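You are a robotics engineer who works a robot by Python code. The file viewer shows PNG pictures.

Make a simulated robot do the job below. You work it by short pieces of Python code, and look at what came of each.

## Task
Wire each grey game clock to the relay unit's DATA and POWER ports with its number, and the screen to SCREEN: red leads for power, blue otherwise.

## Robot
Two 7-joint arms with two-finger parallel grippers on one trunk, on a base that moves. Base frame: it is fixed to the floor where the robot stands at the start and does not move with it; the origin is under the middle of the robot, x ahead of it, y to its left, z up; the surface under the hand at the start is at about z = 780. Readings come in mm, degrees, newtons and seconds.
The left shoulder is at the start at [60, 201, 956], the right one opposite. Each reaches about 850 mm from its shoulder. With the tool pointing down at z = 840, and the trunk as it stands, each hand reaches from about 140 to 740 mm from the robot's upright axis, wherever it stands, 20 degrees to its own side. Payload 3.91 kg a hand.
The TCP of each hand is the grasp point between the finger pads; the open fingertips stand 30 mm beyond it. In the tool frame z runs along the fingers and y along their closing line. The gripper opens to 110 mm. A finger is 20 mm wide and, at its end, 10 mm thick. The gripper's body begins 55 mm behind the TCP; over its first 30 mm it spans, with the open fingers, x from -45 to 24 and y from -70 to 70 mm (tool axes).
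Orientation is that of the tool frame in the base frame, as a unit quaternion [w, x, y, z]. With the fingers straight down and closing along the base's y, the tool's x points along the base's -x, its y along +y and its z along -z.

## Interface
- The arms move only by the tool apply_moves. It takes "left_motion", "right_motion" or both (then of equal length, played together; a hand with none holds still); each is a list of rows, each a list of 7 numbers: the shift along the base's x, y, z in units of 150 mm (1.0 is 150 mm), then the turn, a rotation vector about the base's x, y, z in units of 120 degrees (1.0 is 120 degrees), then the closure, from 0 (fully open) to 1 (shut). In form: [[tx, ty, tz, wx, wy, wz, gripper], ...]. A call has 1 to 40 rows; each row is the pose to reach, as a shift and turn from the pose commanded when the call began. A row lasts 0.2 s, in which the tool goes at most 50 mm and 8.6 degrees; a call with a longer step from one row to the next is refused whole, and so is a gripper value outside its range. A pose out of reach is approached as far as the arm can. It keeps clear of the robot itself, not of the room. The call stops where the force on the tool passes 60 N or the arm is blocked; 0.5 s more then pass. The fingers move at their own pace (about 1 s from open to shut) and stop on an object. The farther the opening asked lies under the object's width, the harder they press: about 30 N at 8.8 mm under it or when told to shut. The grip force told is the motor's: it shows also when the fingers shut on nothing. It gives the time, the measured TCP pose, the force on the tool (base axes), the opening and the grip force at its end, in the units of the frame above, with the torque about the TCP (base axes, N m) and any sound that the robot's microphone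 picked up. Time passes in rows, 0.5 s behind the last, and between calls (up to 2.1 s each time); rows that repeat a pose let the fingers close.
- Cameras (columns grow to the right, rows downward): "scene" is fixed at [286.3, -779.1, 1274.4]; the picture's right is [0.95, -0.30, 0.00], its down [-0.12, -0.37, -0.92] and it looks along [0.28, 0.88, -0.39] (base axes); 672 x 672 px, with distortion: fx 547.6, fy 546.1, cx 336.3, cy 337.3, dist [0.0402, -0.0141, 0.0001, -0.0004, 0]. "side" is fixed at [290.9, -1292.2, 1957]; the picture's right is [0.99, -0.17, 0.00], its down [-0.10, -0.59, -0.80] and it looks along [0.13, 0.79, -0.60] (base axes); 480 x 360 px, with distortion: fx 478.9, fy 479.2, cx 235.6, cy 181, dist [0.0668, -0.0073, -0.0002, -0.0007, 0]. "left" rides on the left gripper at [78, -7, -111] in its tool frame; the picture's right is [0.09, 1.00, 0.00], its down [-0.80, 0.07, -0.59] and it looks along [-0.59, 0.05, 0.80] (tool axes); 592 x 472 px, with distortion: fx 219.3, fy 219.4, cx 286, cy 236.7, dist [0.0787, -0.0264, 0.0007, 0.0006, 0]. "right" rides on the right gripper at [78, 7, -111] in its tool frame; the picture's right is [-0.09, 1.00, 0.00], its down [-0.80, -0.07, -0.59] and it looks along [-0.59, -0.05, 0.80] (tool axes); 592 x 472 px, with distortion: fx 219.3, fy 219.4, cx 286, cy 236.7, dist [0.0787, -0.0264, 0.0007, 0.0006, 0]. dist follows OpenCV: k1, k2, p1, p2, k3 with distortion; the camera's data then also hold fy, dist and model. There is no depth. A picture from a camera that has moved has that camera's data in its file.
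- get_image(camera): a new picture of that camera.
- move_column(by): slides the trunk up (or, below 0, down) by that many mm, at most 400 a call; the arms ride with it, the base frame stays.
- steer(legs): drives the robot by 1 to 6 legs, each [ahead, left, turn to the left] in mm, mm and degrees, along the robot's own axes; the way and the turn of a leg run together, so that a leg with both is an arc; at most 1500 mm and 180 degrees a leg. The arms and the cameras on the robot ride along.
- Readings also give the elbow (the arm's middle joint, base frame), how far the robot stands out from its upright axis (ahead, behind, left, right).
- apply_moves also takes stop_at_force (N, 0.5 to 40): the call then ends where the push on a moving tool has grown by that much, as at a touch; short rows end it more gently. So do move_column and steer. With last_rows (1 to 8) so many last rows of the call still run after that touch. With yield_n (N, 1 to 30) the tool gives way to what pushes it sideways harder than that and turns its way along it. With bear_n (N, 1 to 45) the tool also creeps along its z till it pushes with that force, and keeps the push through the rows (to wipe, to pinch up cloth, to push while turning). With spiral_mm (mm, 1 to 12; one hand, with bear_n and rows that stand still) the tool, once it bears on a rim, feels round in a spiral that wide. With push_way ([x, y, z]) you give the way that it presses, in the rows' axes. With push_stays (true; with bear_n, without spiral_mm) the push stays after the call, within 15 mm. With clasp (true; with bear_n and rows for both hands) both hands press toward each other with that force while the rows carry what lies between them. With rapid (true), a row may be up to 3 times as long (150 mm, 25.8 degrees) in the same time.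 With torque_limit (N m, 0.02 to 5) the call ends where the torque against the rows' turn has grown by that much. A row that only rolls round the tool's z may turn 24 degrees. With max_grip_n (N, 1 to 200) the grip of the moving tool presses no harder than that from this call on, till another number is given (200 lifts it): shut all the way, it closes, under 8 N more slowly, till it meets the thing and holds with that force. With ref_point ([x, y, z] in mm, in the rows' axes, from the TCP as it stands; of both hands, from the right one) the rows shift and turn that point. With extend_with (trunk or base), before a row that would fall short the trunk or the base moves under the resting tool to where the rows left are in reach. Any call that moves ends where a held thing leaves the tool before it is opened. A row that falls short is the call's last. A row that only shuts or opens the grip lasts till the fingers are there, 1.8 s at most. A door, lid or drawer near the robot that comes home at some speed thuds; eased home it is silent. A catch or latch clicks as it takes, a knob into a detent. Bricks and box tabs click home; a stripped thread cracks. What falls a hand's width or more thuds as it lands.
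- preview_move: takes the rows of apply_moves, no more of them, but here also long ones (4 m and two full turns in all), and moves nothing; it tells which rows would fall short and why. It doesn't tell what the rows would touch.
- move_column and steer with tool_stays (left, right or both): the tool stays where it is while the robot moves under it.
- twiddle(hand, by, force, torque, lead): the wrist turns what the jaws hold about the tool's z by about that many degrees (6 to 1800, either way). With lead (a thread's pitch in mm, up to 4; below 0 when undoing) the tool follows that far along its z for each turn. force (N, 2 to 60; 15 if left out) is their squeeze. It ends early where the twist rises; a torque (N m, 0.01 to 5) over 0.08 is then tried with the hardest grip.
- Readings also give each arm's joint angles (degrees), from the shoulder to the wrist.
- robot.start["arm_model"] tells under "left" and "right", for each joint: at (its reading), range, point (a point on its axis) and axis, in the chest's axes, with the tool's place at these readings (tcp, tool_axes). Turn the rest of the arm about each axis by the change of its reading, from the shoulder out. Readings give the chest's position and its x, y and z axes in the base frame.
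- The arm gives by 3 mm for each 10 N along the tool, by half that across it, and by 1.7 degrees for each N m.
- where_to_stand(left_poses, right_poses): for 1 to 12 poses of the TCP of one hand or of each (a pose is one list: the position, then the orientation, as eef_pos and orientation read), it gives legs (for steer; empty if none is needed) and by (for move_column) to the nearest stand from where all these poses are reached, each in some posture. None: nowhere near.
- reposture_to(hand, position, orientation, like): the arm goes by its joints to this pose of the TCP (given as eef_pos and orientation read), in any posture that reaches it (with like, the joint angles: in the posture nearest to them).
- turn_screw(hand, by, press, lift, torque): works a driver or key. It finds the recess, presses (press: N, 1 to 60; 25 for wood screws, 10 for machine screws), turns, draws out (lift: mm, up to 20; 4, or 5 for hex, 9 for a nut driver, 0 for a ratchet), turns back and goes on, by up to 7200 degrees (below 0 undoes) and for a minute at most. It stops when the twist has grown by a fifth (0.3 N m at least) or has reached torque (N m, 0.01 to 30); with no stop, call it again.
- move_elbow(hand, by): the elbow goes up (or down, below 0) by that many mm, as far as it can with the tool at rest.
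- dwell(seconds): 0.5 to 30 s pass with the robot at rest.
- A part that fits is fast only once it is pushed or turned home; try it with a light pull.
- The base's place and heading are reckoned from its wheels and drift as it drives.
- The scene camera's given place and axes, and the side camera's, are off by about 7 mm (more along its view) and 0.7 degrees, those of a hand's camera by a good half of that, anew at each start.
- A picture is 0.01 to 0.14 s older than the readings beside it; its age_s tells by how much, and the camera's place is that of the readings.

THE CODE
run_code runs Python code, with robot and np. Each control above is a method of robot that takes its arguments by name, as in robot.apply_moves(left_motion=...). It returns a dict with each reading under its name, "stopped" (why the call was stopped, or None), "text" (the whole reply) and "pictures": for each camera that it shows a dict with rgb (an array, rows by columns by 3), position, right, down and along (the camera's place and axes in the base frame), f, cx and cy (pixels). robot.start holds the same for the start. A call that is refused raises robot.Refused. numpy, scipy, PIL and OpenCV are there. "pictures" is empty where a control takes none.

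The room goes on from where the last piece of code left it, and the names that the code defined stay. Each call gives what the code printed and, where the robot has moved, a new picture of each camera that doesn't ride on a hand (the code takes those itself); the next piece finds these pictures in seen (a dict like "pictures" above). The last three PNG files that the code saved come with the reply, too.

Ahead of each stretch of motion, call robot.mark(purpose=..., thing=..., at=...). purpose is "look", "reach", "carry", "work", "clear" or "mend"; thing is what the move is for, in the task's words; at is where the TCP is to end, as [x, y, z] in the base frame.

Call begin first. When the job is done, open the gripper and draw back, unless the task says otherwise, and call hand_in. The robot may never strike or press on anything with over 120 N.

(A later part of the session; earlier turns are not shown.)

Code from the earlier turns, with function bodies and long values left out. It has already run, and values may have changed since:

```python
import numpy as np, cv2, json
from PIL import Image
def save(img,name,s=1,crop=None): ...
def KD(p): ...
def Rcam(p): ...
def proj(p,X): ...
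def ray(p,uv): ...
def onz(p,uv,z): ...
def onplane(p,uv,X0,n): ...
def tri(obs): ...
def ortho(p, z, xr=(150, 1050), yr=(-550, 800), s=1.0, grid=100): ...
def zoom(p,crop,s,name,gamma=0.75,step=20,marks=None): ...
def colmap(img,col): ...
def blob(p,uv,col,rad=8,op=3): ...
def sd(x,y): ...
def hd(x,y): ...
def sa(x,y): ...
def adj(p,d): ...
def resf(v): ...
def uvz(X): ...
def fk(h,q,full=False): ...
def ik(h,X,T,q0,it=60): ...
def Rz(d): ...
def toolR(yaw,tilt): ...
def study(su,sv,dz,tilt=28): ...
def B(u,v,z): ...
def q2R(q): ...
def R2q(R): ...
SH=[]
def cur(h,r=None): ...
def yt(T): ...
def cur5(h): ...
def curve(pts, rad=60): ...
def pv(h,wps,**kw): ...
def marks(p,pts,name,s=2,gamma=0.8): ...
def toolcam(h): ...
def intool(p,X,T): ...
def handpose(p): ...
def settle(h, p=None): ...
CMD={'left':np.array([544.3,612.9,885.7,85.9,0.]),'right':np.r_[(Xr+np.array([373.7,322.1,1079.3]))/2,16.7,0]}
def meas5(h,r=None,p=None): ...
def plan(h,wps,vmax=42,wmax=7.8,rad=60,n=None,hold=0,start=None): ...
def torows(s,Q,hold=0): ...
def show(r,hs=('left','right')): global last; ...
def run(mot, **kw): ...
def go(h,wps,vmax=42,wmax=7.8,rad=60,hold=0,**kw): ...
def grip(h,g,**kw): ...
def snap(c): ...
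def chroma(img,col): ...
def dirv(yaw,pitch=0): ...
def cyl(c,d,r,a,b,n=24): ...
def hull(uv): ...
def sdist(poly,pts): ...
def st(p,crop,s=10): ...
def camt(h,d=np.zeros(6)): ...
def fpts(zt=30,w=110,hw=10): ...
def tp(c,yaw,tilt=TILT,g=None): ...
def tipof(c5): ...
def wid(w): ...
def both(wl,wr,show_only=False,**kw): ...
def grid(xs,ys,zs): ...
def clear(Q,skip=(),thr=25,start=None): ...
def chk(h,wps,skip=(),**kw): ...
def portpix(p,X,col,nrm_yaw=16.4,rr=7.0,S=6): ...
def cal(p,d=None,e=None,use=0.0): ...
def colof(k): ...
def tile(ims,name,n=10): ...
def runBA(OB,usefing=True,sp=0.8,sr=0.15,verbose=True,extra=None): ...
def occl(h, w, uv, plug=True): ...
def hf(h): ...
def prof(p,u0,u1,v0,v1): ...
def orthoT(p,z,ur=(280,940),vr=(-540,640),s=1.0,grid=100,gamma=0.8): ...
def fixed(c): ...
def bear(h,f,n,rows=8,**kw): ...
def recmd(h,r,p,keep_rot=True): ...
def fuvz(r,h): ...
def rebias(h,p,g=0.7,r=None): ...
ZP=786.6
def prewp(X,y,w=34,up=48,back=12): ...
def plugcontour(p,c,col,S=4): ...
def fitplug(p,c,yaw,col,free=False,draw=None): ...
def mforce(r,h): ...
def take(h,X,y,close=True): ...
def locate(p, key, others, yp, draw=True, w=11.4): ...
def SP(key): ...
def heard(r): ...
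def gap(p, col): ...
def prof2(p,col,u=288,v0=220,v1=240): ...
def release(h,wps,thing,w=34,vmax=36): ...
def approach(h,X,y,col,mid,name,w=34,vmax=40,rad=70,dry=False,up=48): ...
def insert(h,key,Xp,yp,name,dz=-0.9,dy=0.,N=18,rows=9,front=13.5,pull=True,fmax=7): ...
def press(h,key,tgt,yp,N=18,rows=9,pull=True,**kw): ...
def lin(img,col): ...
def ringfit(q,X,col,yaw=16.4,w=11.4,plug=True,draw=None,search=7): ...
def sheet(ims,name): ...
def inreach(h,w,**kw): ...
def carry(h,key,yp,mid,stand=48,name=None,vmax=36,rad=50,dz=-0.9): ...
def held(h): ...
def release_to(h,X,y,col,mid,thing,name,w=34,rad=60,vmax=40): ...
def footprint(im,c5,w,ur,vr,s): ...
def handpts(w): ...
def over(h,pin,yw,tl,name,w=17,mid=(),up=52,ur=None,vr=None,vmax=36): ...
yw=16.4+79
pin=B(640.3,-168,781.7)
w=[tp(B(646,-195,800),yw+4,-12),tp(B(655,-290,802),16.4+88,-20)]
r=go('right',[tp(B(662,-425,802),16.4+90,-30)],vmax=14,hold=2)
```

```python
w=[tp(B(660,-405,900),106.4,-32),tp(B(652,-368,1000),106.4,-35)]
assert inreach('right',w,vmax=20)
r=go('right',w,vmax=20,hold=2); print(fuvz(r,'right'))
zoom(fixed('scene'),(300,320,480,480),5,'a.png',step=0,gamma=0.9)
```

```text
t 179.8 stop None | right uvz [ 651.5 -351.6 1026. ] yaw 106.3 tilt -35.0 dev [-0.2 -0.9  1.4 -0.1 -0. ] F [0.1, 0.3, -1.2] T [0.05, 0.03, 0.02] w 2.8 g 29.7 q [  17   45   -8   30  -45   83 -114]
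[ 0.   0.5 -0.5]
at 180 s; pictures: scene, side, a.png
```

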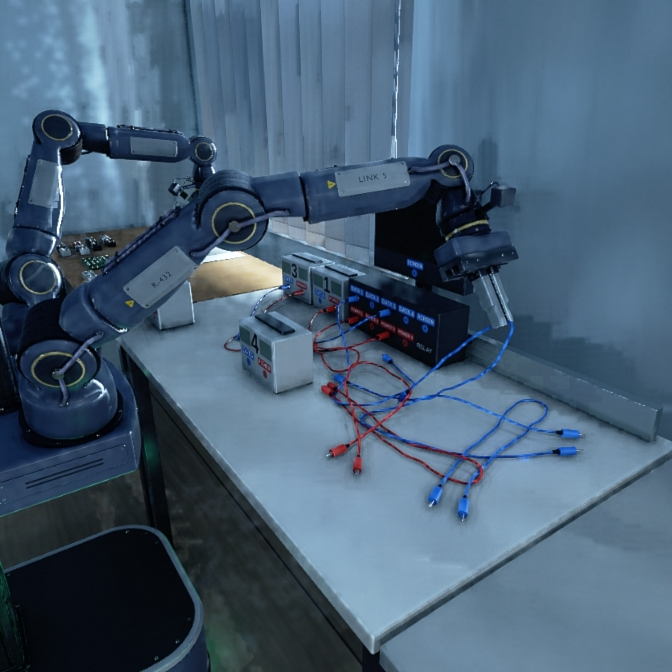

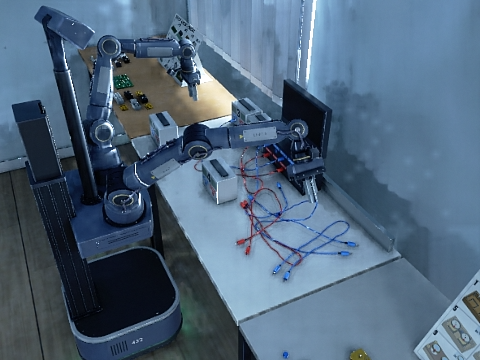

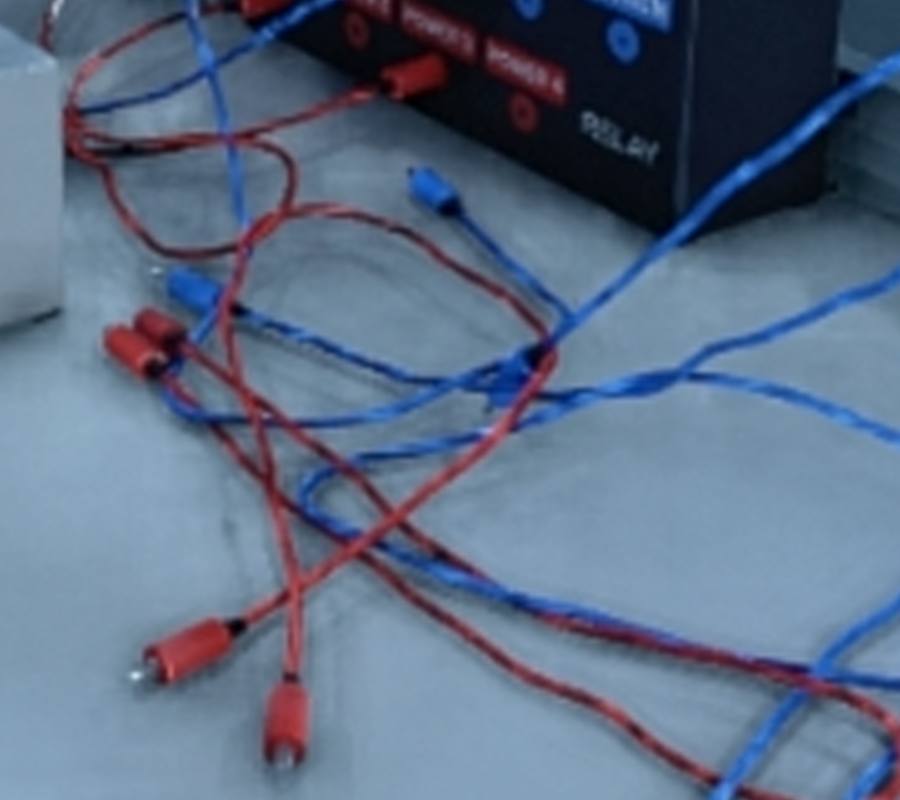

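```python
a=zoom(fixed('scene'),(385,370,440,415),14,None,step=0,gamma=0.9); b=zoom(fixed('side'),(255,180,305,230),12,None,step=0,gamma=0.9); sheet([a,b],'a.png')
```

```text
at 181 s; pictures: a.png
```

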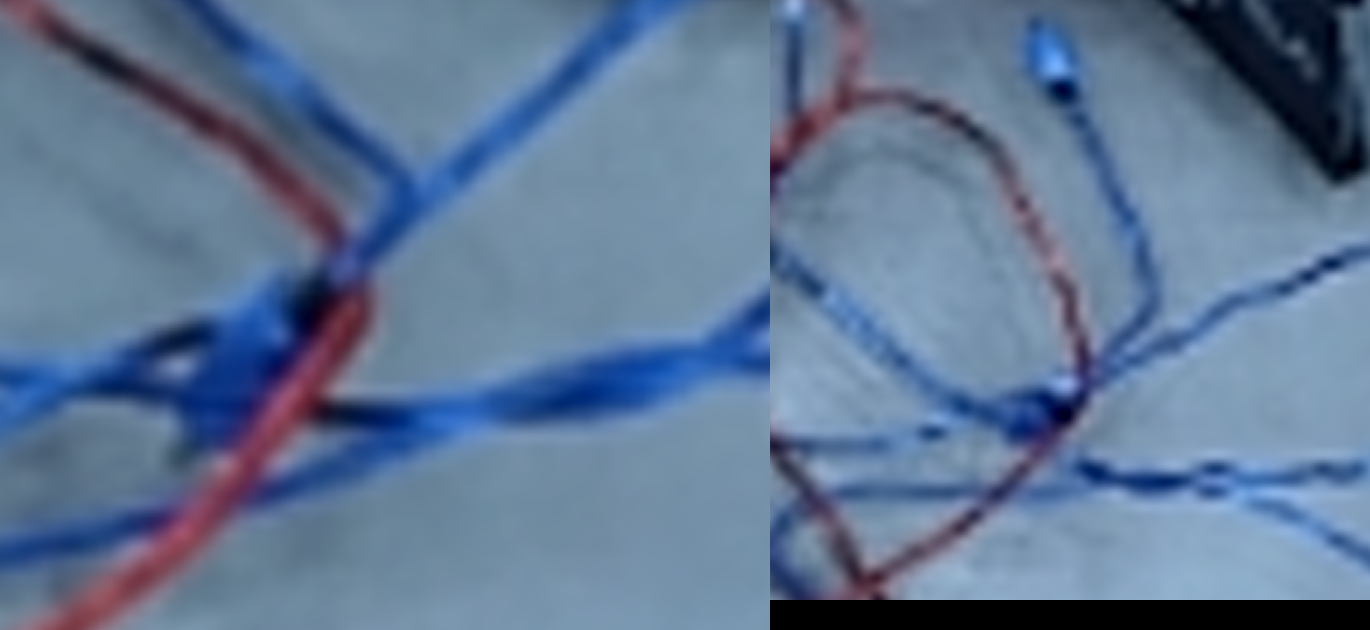

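```python
robot.mark(purpose='mend',thing='blue lead caught in the heap',at=tp(B(668,-395,800),106.4,-30)[:3])
w=[tp(B(660,-400,900),106.4,-32),tp(B(668,-398,798),106.4,-30)]
assert inreach('right',w,vmax=24)
r=go('right',w,vmax=24)
robot.mark(purpose='clear',thing='blue lead',at=tp(B(650,-230,900),100,10)[:3])
r=grip('right',wid(26))
w=[tp(B(660,-372,850),106.4,-28),tp(B(640,-215,905),100,8,wid(28))]
assert inreach('right',w); r=go('right',w,vmax=36)
p=snap('right'); rebias('right',p,0.5)
Image.fromarray(orthoT(cal(p,use=0.5),784,(440,800),(-330,60),2.8,grid=50,gamma=0.8)).save('a.png')
zoom(fixed('scene'),(300,320,480,480),5,'b.png',step=0,gamma=0.9)
```

```text
t 183.1 stop None | right uvz [ 667.5 -381.9  822.4] yaw 106.4 tilt -30.0 dev [-0.8  0.9 -1.6 -0.   0. ] F [0.7, 0.1, -0.2] T [0.03, -0.01, -0.01] w 2.8 g 29.9 q [  28   59   -4   35  -44   65 -107]
t 183.8 stop None | right uvz [ 667.8 -381.9  822.7] yaw 106.4 tilt -30.0 dev [-0.5  1.  -1.3 -0.   0. ] F [-0.5, 0.2, -0.7] T [-0.03, -0.03, -0.02] w 25.7 g 0.1 q [  27   59   -4   35  -44   66 -107]
t 186.2 stop None | right uvz [ 638.6 -221.   934.7] yaw 100.1 tilt 7.7 dev [-0.4 -2.  -0.   0.1 -0.3] F [0.6, 0.2, 0.1] T [0.02, 0.02, 0.02] w 28.0 g 0.0 q [  27   42   11   44  -18   89 -104]
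 pic 71 right dev [ 0.3 -1.9  2.3  0.  -0.3]
at 186 s; pictures: scene, side, a.png, b.png
```

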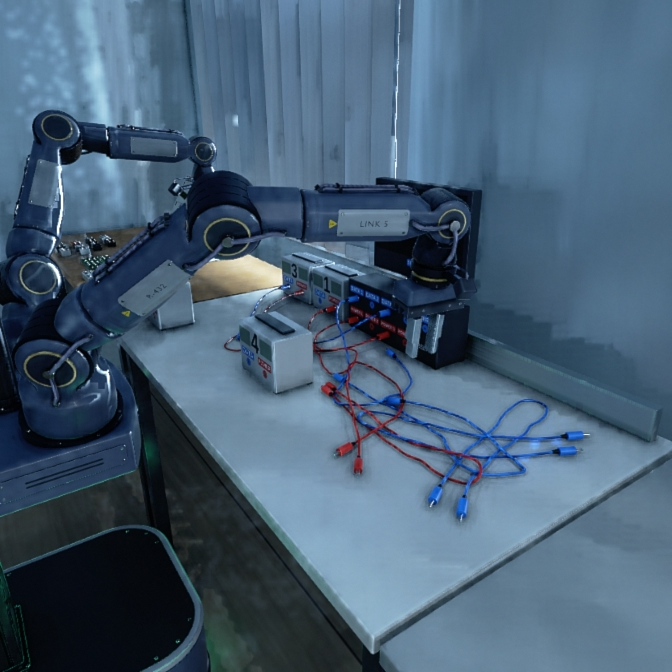

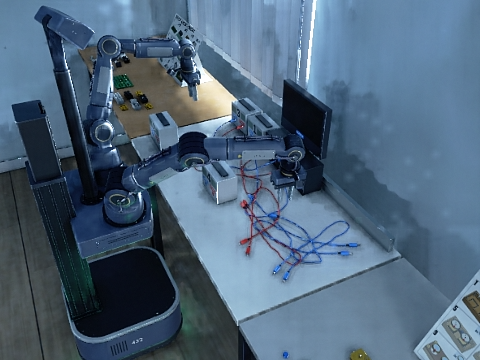

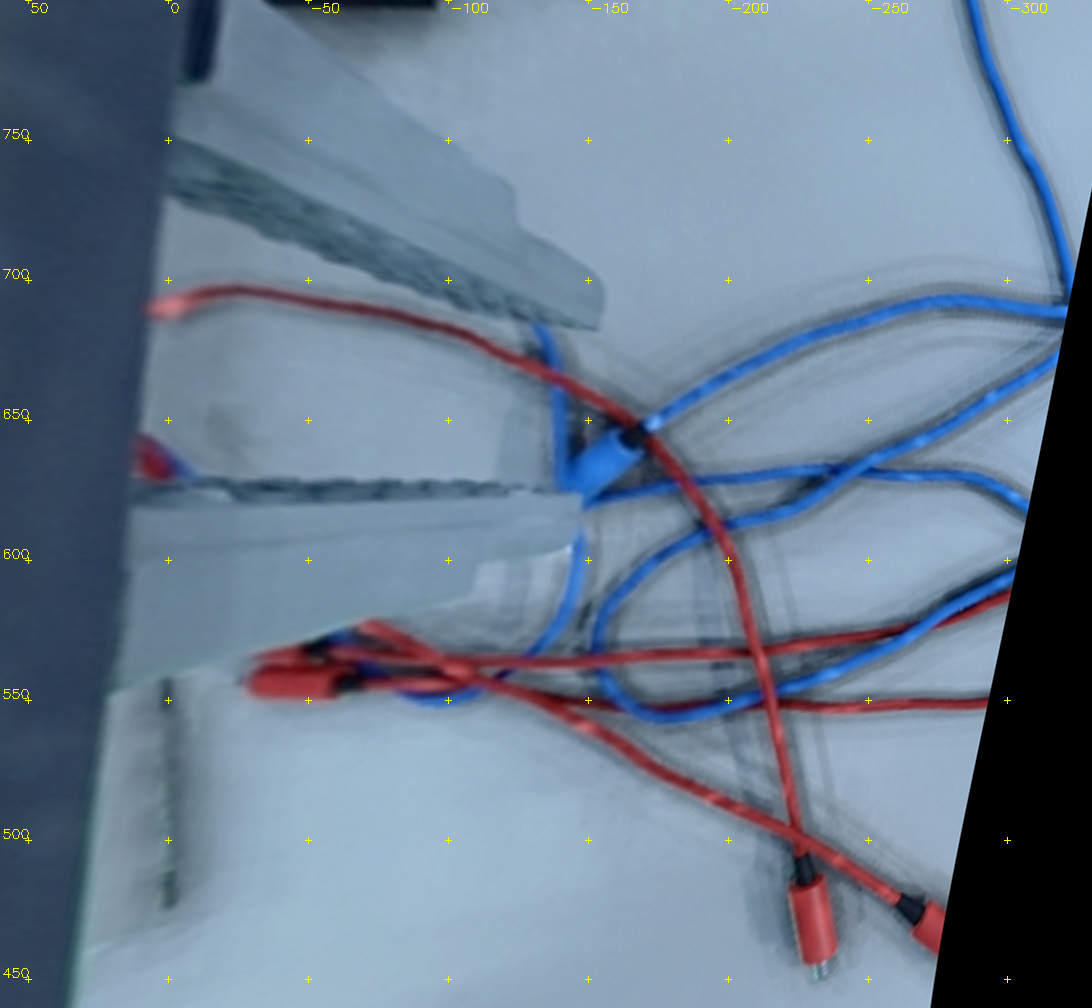

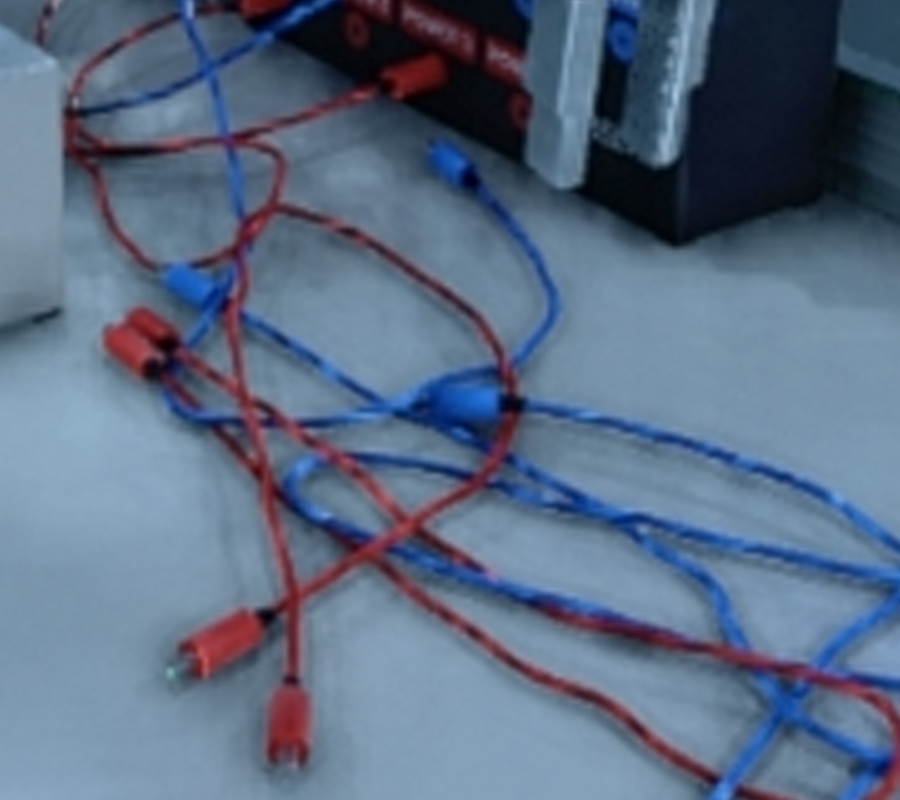

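```python
o=approach('right',B(634,-156,ZP),16.4+127,'b',[],'blue lead, plug for SCREEN on the relay unit',w=24,up=42)
p=SH[-1]; q=cal(p,use=1); ur,vr=(580,690),(-220,-90)
Image.fromarray(footprint(orthoT(q,786,ur,vr,6,grid=20,gamma=0.7),np.array(tp(np.r_[o[0][:2],785],o[1])),24,ur,vr,6)).save('b.png')
```

```text
right 8 rows clear: {}
  every row is in reach
t 188.5 stop None | right uvz [ 649.4 -174.9  853.9] yaw 143.5 tilt 27.9 dev [-0.8  1.8 -1.2  0.1 -0.1] F [-0.1, 0.0, -0.4] T [-0.04, -0.01, -0.01] w 24.1 g 0.1 q [  26   67   17   15  -19  114 -146]
 pic 72 right dev [ 1.5  1.9  0.6  0.  -0.1]
  plug [ 629.8  -161.79  786.6 ] [115.46   6.66   2.88] shift [-2.1  6.8  0. ]
at 189 s; pictures: scene, side, a.png, b.png
```

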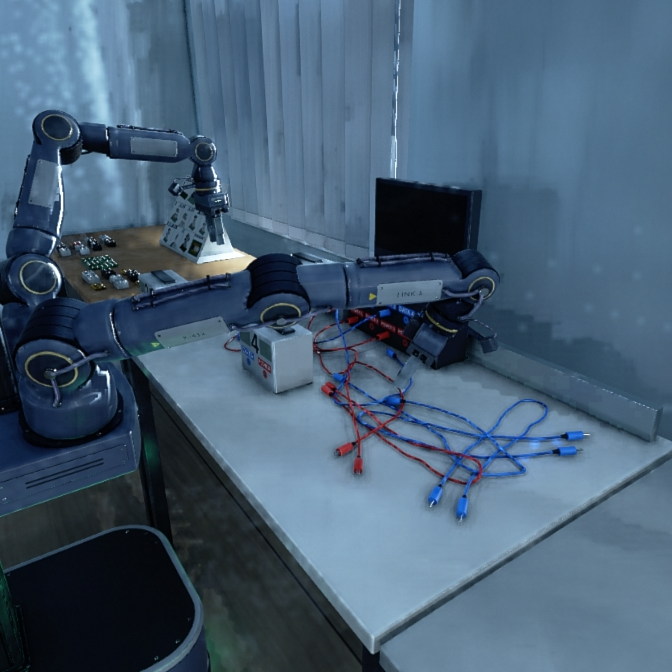

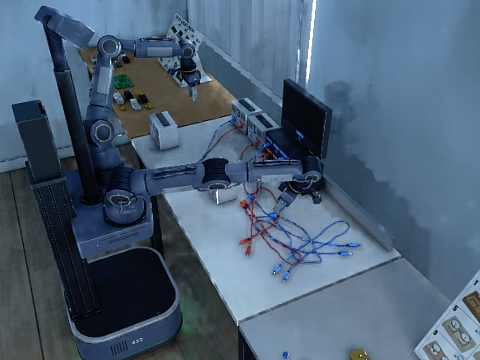

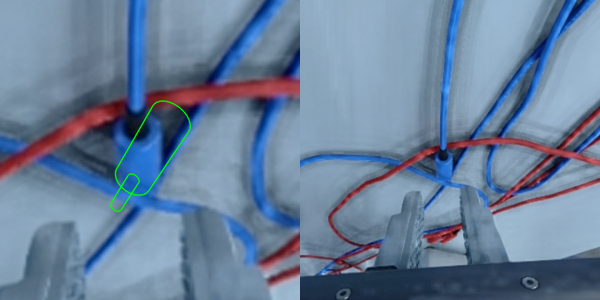

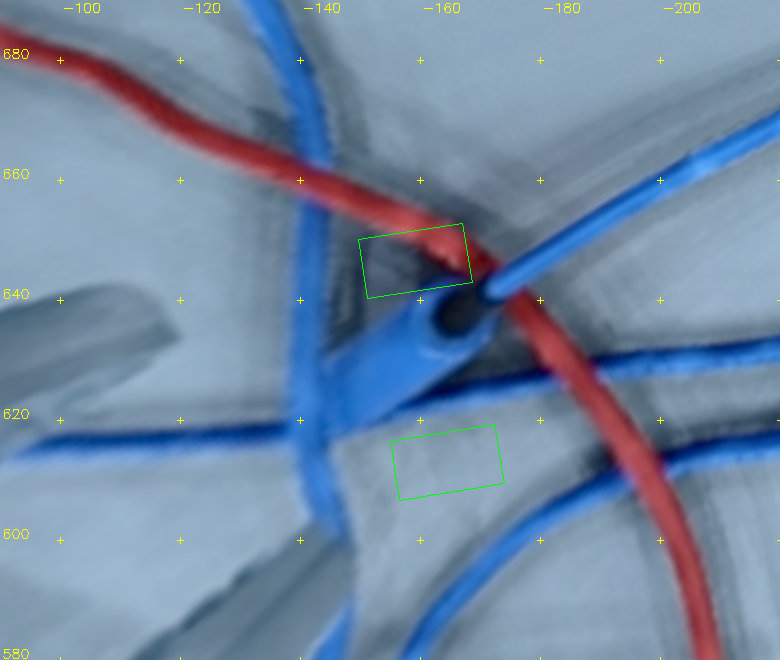

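```python
pin=B(657,-196,782.5); yw=16.4+121
p=over('right',pin,yw,-6,'blue lead, to lay its plug clear',up=40,vmax=30)
```

```text
right 6 rows clear: {}
t 190.2 stop None | right uvz [ 654.7 -192.9  851.7] yaw 137.6 tilt -6.0 dev [-0.8  0.2 -0.6  0.2  0. ] F [0.7, 0.1, 0.1] T [-0.01, 0.01, -0.01] w 18.3 g 0.1 q [  23   43    9   62  -32   68 -128]
 pic 73 right dev [-1.   0.1 -0.1  0.2  0. ]
at 190 s; pictures: scene, side, a.png
```

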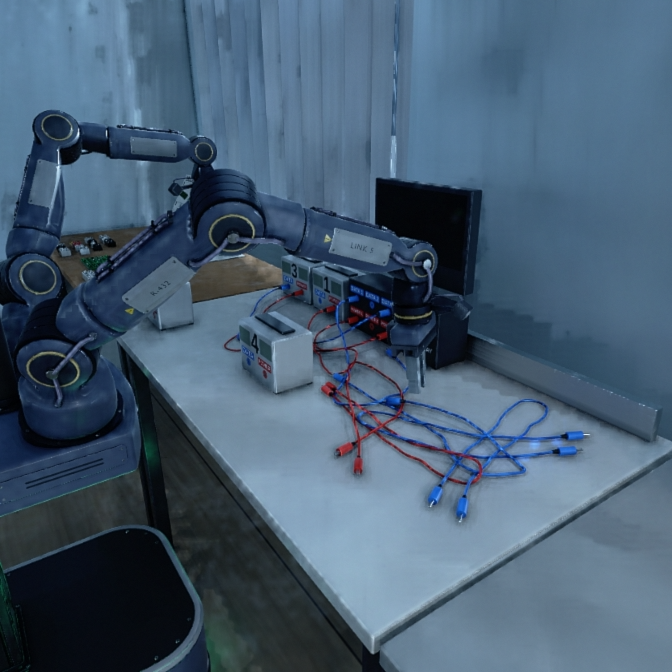

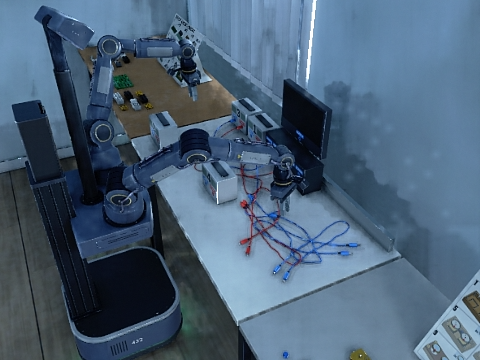

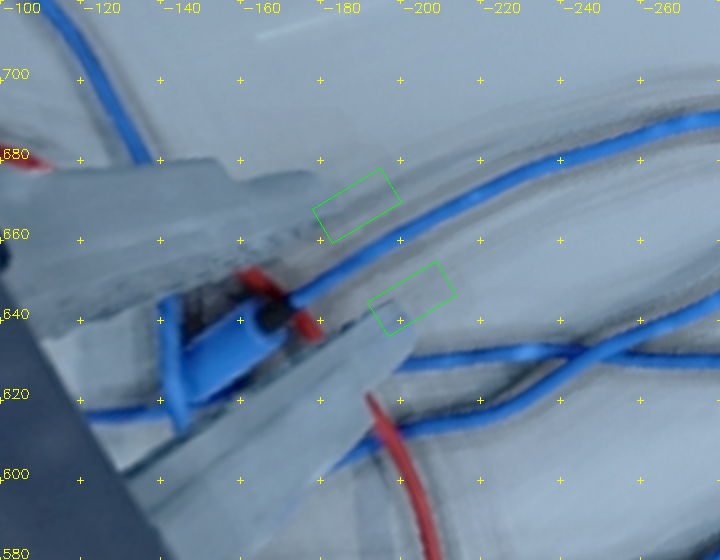

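```python
pin=B(658.5,-196,785.5); ax=dirv(yw)
r=go('right',[tp(pin,yw,-6)],vmax=16,hold=1); r=grip('right',1.0); assert 1.2<last['right_gripper_width']<4.5
dest=B(706,-240,787)
robot.mark(purpose='carry',thing='blue lead, its plug to a clear patch',at=tp(dest,71,-4)[:3])
w=[tp(pin-ax*22+[0,0,22],yw,-6),tp(pin-ax*42+[0,0,62],yw-12,-5),tp(dest+[0,0,50],71,-4)]
assert inreach('right',w+[tp(dest,71,-4)],vmax=20,rad=15)
r=go('right',w,vmax=20,rad=15,hold=1)
zoom(fixed('scene'),(340,340,480,450),6,'a.png',step=0,gamma=0.9)
```

```text
t 191.4 stop None | right uvz [ 656.8 -193.3  814.7] yaw 137.7 tilt -5.8 dev [-0.  -0.  -0.6  0.3  0.2] F [0.6, -0.5, 0.1] T [0.01, -0.01, 0.01] w 18.3 g 0.2 q [  24   46    9   63  -33   63 -127]
t 192.2 stop None | right uvz [ 656.9 -193.1  815. ] yaw 137.6 tilt -5.7 dev [-0.   0.2 -0.3  0.2  0.3] F [-0.3, 0.2, -0.2] T [0.0, 0.0, -0.04] w 2.9 g 30.3 q [  24   46    9   63  -33   63 -127]
t 195.2 stop None | right uvz [ 706.8 -238.3  867.4] yaw 71.3 tilt -4.3 dev [-0.4 -0.2  0.5  0.3 -0.3] F [-1.0, -0.4, 0.2] T [0.01, -0.02, -0.01] w 2.9 g 30.1 q [ 20  66   1  12 -24  96 -78]
at 195 s; pictures: scene, side, a.png
```

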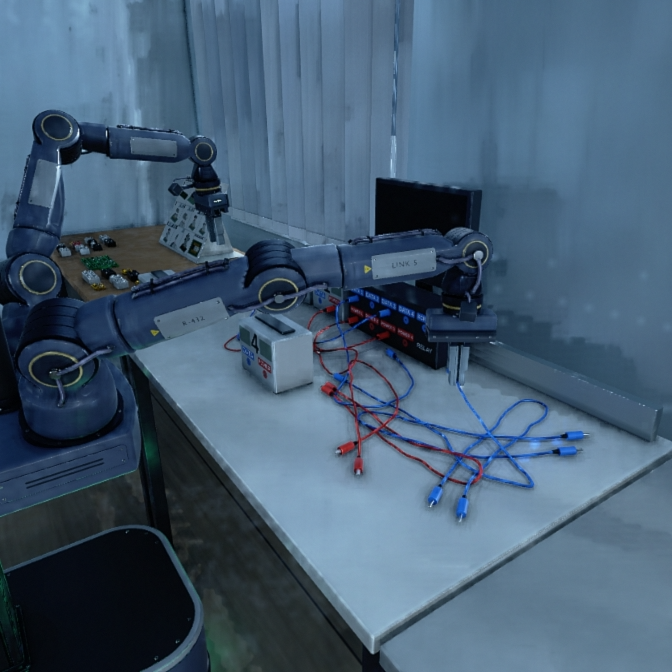

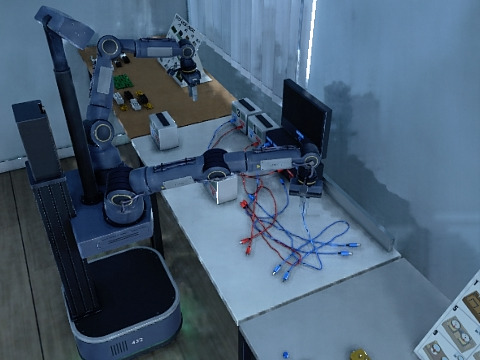

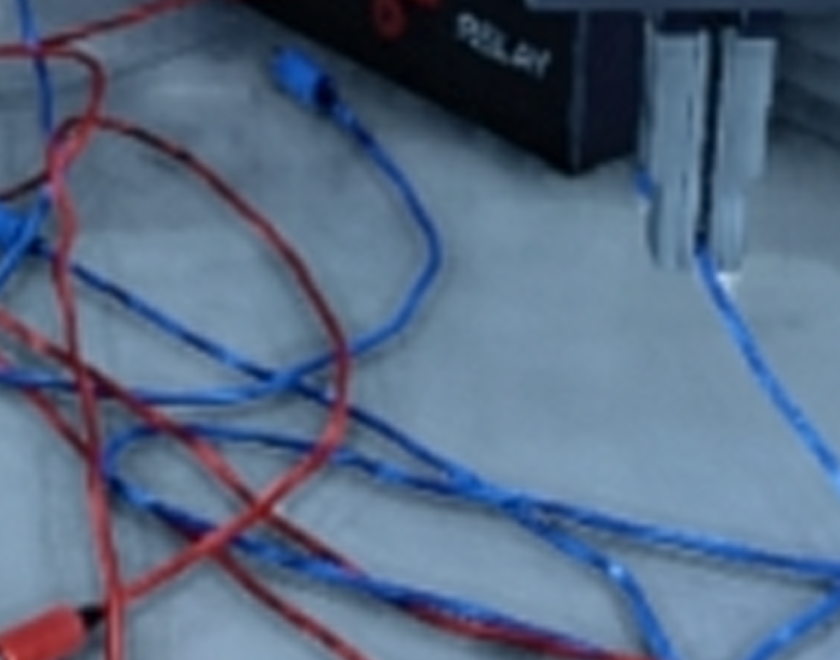

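```python
ps=fixed('scene'); pd_=fixed('side'); p=snap('right')
Image.fromarray(cv2.resize(ps['rgb'],None,fx=1.6,fy=1.6,interpolation=cv2.INTER_CUBIC)).save('a.png')
Image.fromarray(orthoT(ps,783,(380,900),(-520,320),1.4,grid=50)).save('b.png')
Image.fromarray(cv2.resize(p['rgb'],None,fx=2,fy=2,interpolation=cv2.INTER_CUBIC)).save('c.png')
```

```text
pic 74 right dev [-0.1  0.3  0.4  0.3 -0.4]
at 195 s; pictures: a.png, b.png, c.png
```

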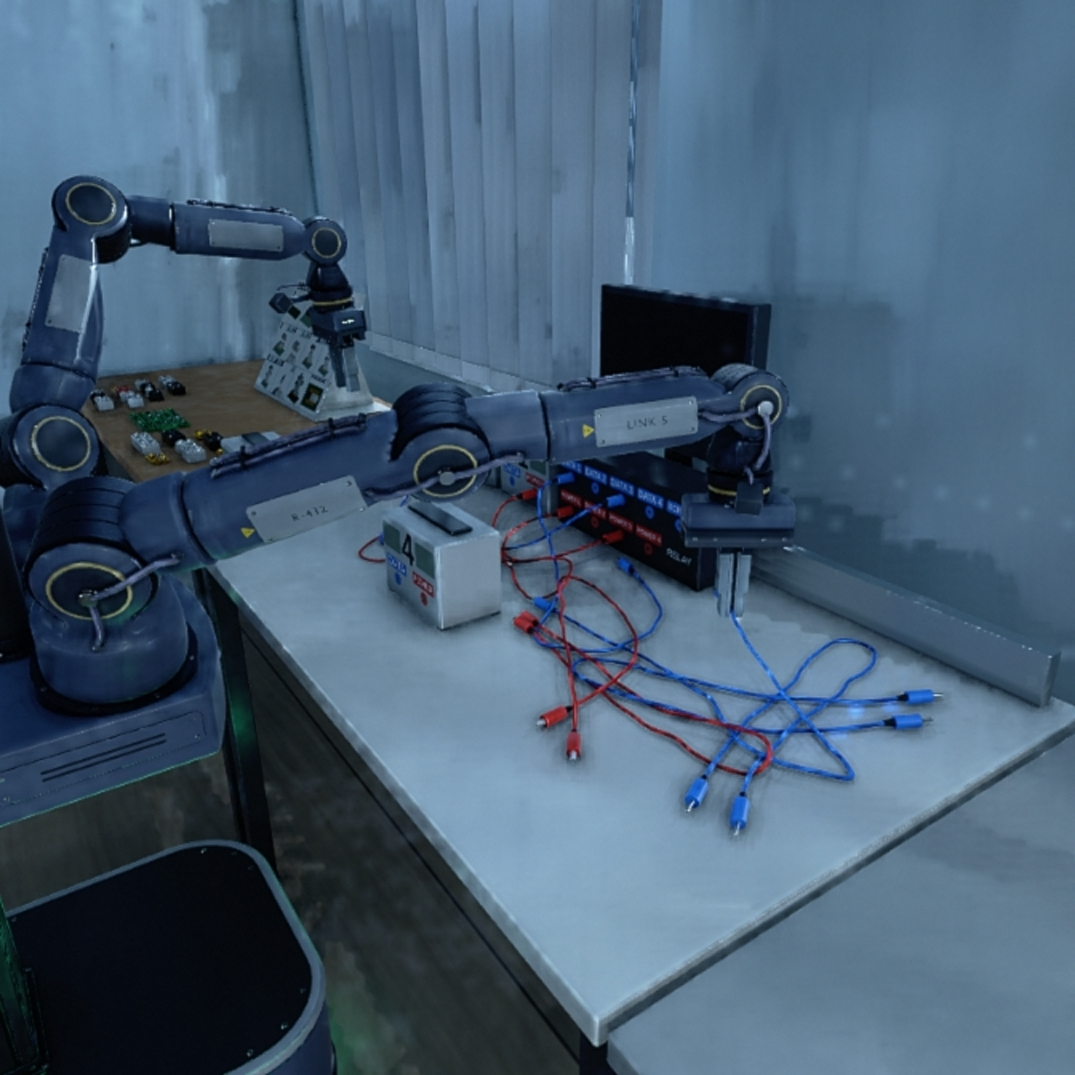

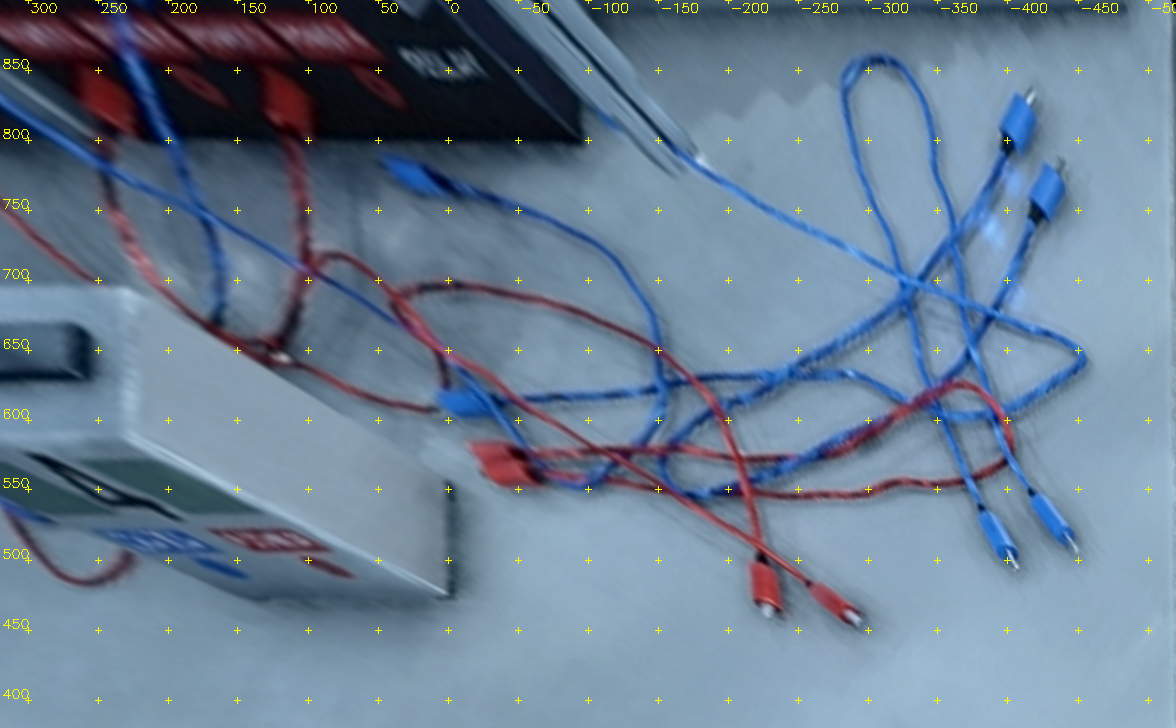

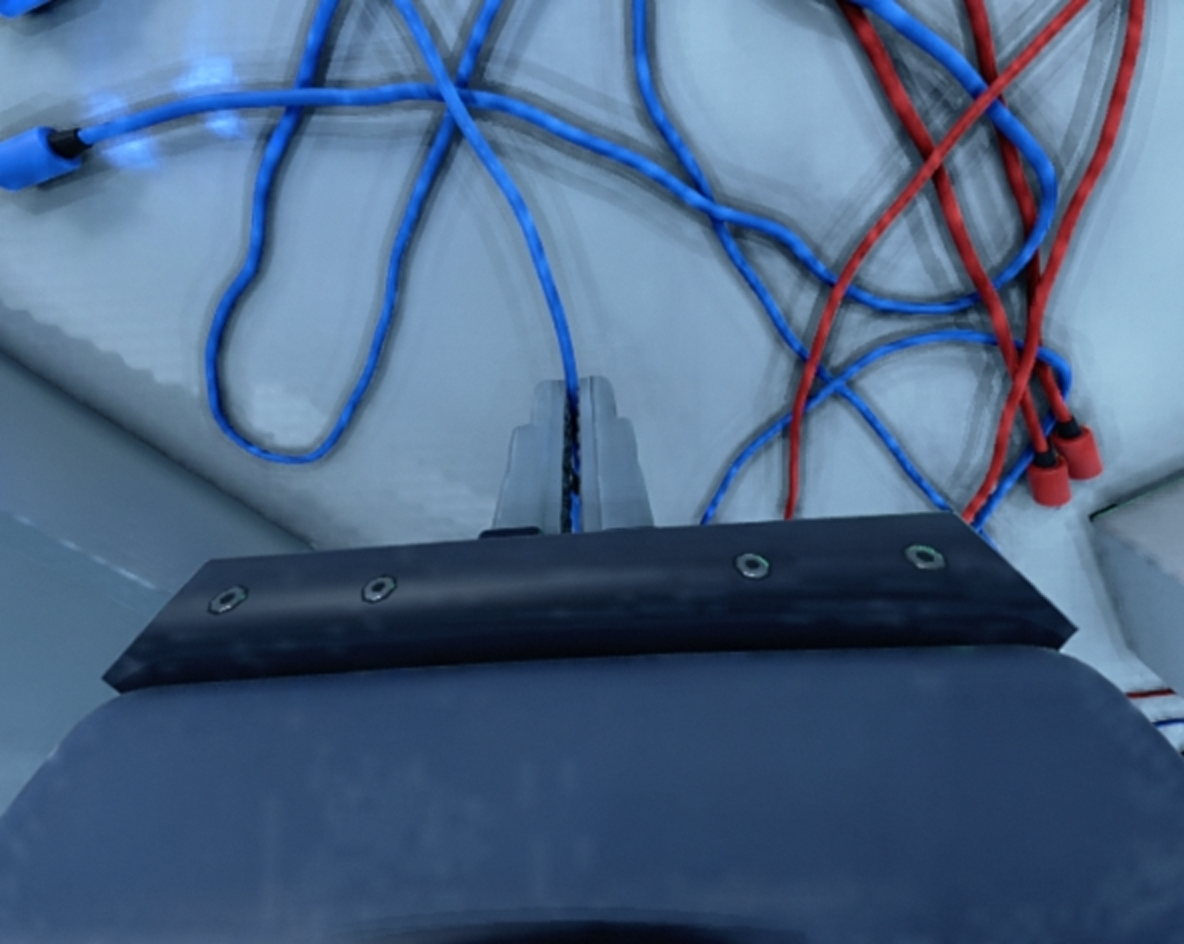

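```python
t=tipof(CMD['right']); a=proj(ps,t); b=proj(pd_,t); print(a,b)
sheet([zoom(ps,(int(a[0])-50,int(a[1])-50,int(a[0])+50,int(a[1])+50),6,None,step=0),zoom(pd_,(int(b[0])-30,int(b[1])-30,int(b[0])+30,int(b[1])+30),10,None,step=0)],'a.png')
pl=snap('left'); Image.fromarray(cv2.resize(pl['rgb'],None,fx=2,fy=2,interpolation=cv2.INTER_CUBIC)).save('b.png')
```

```text
[455.84 383.84] [302.92 212.79]
 pic 75 left dev [-0.3  0.3  0.5  0.1  0.2]
at 195 s; pictures: a.png, b.png
```

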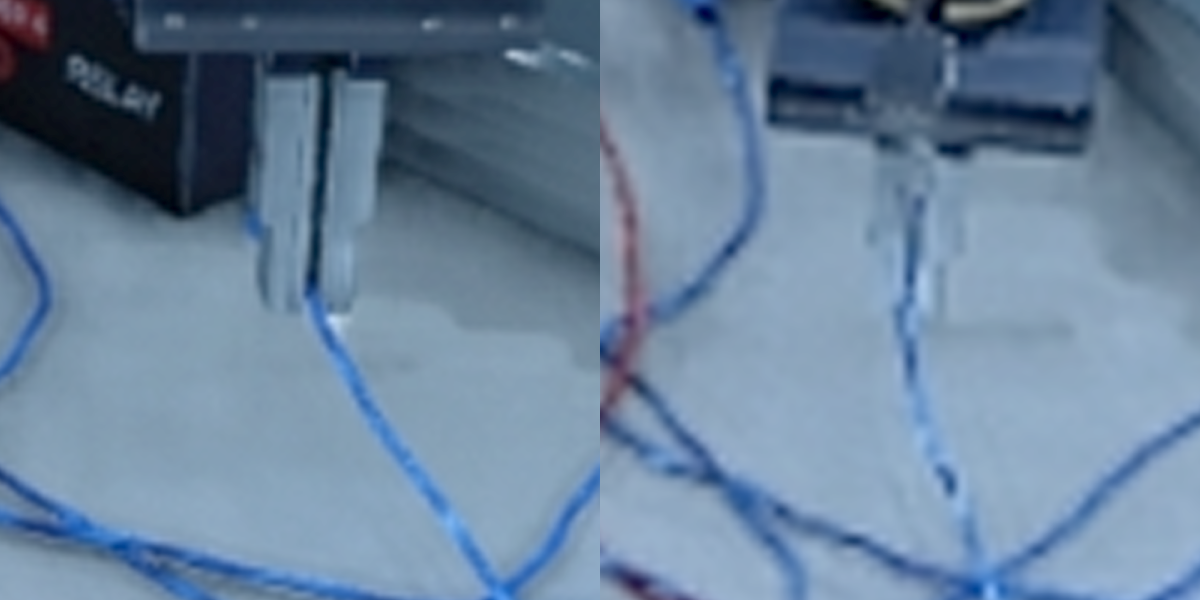

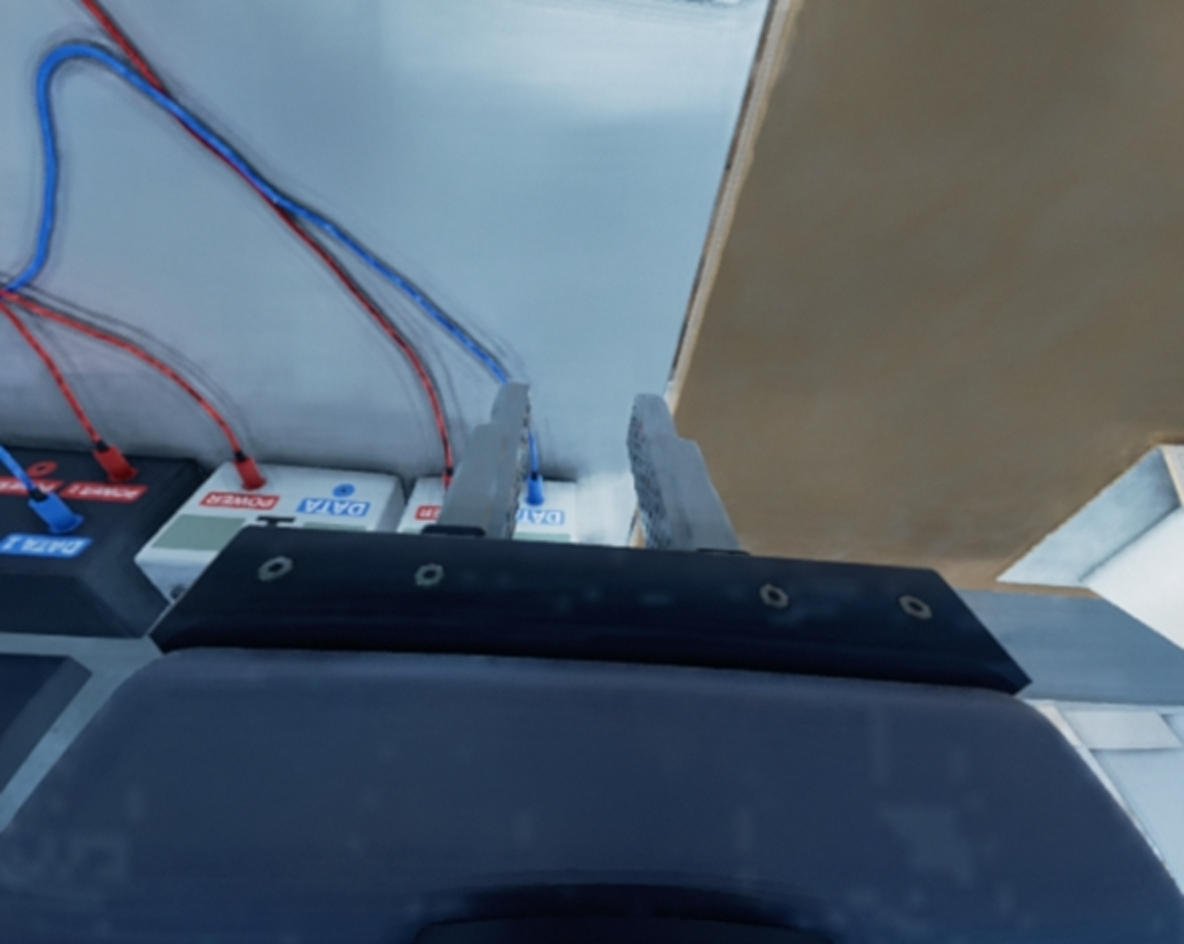

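```python
h='right'
robot.mark(purpose='carry',thing='blue lead for the screen',at=tp(dest,71,-4)[:3])
go(h,[tp(dest,71,-4)],vmax=22,hold=1)
robot.mark(purpose='clear',thing='blue lead for the screen',at=tp(dest+[0,0,30],71,-4)[:3])
grip(h,wid(22))
ps=fixed('scene'); t=tipof(CMD['right']); a=proj(ps,t); 
pd_=fixed('side'); b=proj(pd_,t)
sheet([zoom(ps,(int(a[0])-50,int(a[1])-50,int(a[0])+50,int(a[1])+50),6,None,step=0),zoom(pd_,(int(b[0])-30,int(b[1])-30,int(b[0])+30,int(b[1])+30),10,None,step=0)],'a.png')
p=snap(h); Image.fromarray(st(p,(200,150,380,290),5)).save('b.png')
```

```text
t 196.7 stop None | right uvz [ 706.2 -239.8  814.8] yaw 70.8 tilt -3.9 dev [-0.5 -1.7 -2.1 -0.2  0.1] F [-1.5, -0.4, -0.5] T [0.0, 0.02, 0.01] w 2.9 g 30.1 q [ 22  65   1  22 -23  86 -75]
t 197.3 stop None | right uvz [ 707.4 -238.5  815.8] yaw 70.8 tilt -4.0 dev [ 0.3 -0.2 -1.1 -0.2  0. ] F [0.8, -0.3, -0.1] T [0.04, -0.04, 0.02] w 21.9 g 0.1 q [ 22  66   1  22 -23  86 -75]
 pic 76 right dev [ 0.5 -0.2  0.7 -0.2  0. ]
at 197 s; pictures: scene, side, a.png, b.png
```

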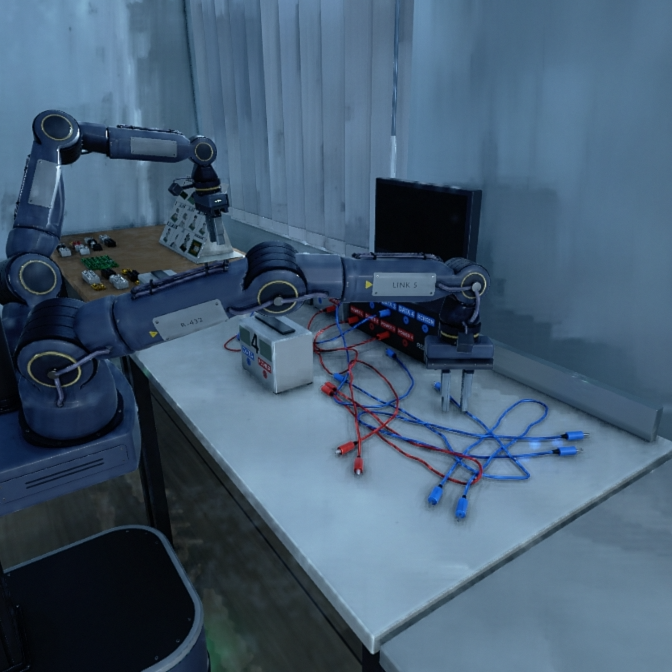

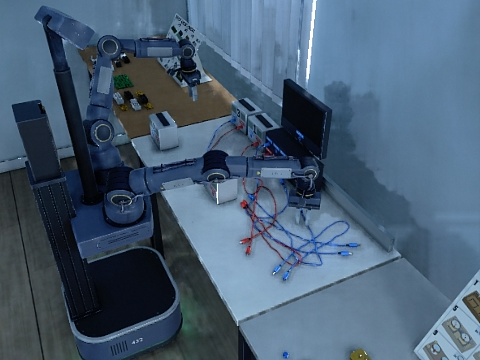

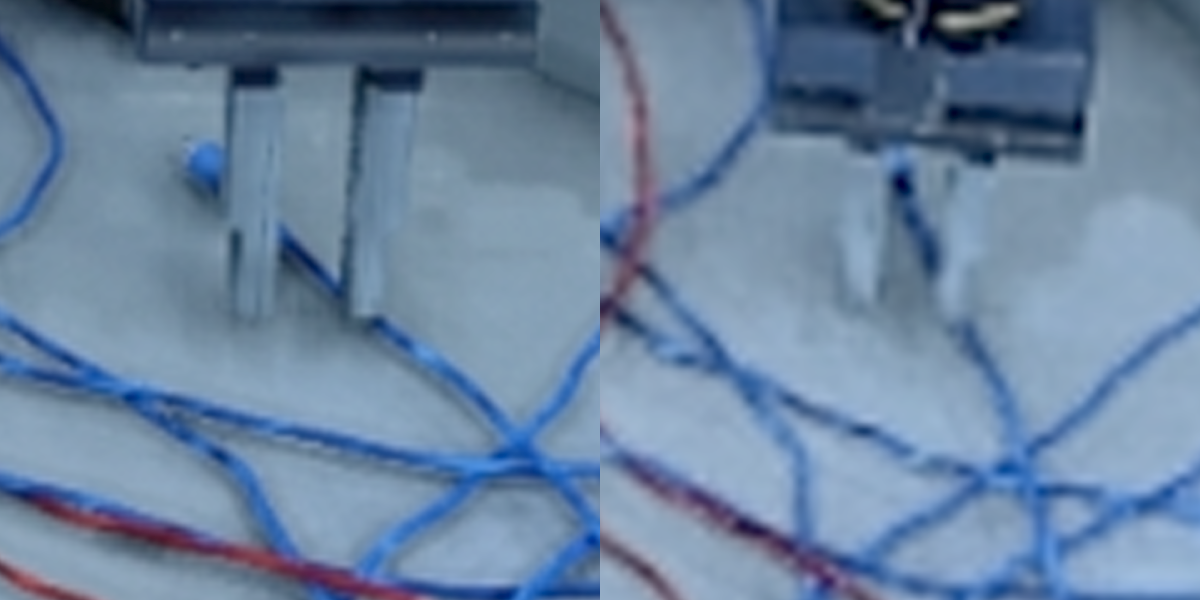

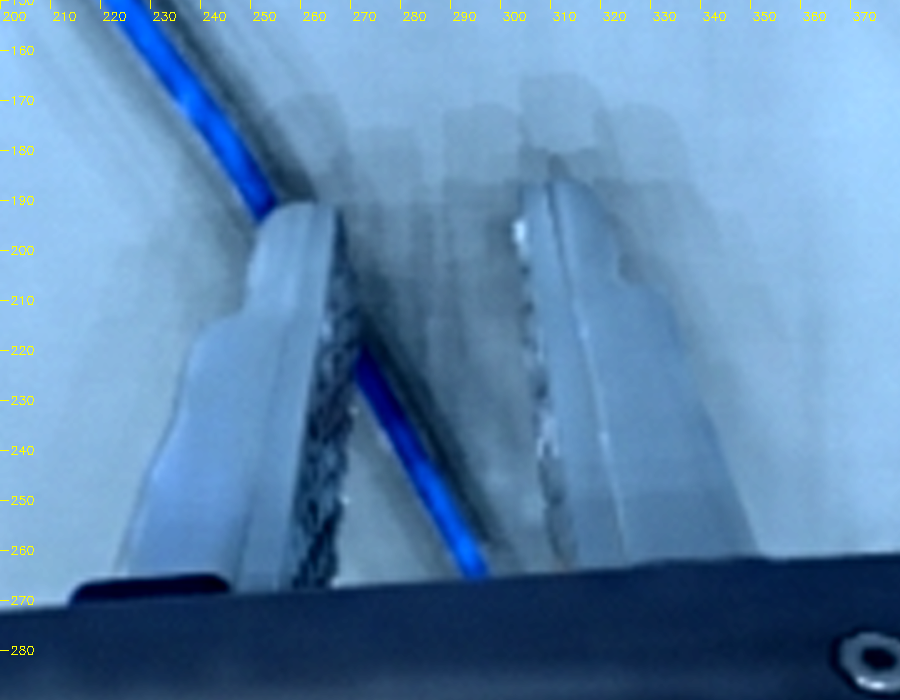

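```python
px=np.array([int(a[0])-50+205/6,int(a[1])-50+165/6]); X=onz(ps,px,786.6); print(uvz(X))
q=cal(p,use=1)
pts=[onz(q,np.array(x,float),782.2) for x in [(228,152),(251,190),(273,222),(294,263)]]
print([uvz(x) for x in pts]); d=pts[3]-pts[2]; print(np.degrees(np.arctan2(d[1],d[0])), np.degrees(np.arctan2(*(X-pts[3])[[1,0]])))
Image.fromarray(orthoT(ps,784,(640,820),(-300,-60),4,grid=20)).save('a.png')
```

```text
[ 745.01 -156.73  786.6 ]
[array([ 713.58, -286.83,  782.2 ]), array([ 720.18, -260.87,  782.2 ]), array([ 725.43, -233.03,  782.2 ]), array([ 738.32, -192.82,  782.2 ])]
88.62742506594249 95.90595451790632
at 197 s; pictures: a.png
```

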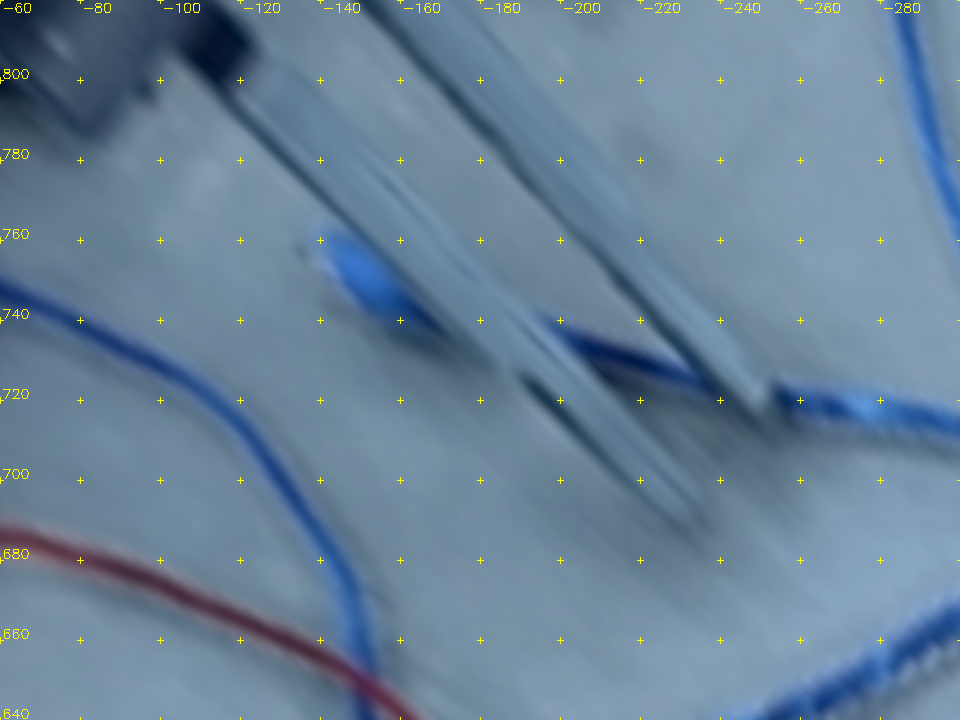

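```python
X=B(745,-157,786.6); y=92
t0=tipof(CMD[h])
mid=[tp(t0+[0,0,35],73,2,wid(26))]
approach(h,X,y,'b',mid,'blue lead for the screen',dry=True,rad=25)
print(robot.preview_move(right_motion=plan(h,mid+[prewp(X,y),tp(X,y)])[0])['text'][:700])
chk(h,mid+[prewp(X,y),tp(X,y)],rad=10)
```

```text
right 7 rows clear: {('finger', 'table'): (12.4, 0)}
  right hand would fall short: row 6, 7 (row 6: joint 4 at its end (1 is at the shoulder); short by 11.0 mm and 5.0 degrees; no clear posture reaches the last pose from here; it does with the base 100.0 mm ahead and 0.0 to the left; it does with the tool turned by [1.0, -26.0, -14.0] degrees about the base axes; with extend_with the robot looks for a place from which the rows are in reach)
right hand would fall short: row 6, 7, 8 (row 6: joint 4 at its end (1 is at the shoulder); short by 17.0 mm and 6.0 degrees; no clear posture reaches the last pose from here; it does with the base 100.0 mm ahead and 0.0 to the left; it does with the tool turned by [0.0, -13.0, -7.0] degrees about the base axes; with extend_with the robot looks for a place from which the rows are in reach)
right 8 rows clear: {('finger', 'table'): (1.4, 7)}
at 197 s; pictures: scene, side
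```

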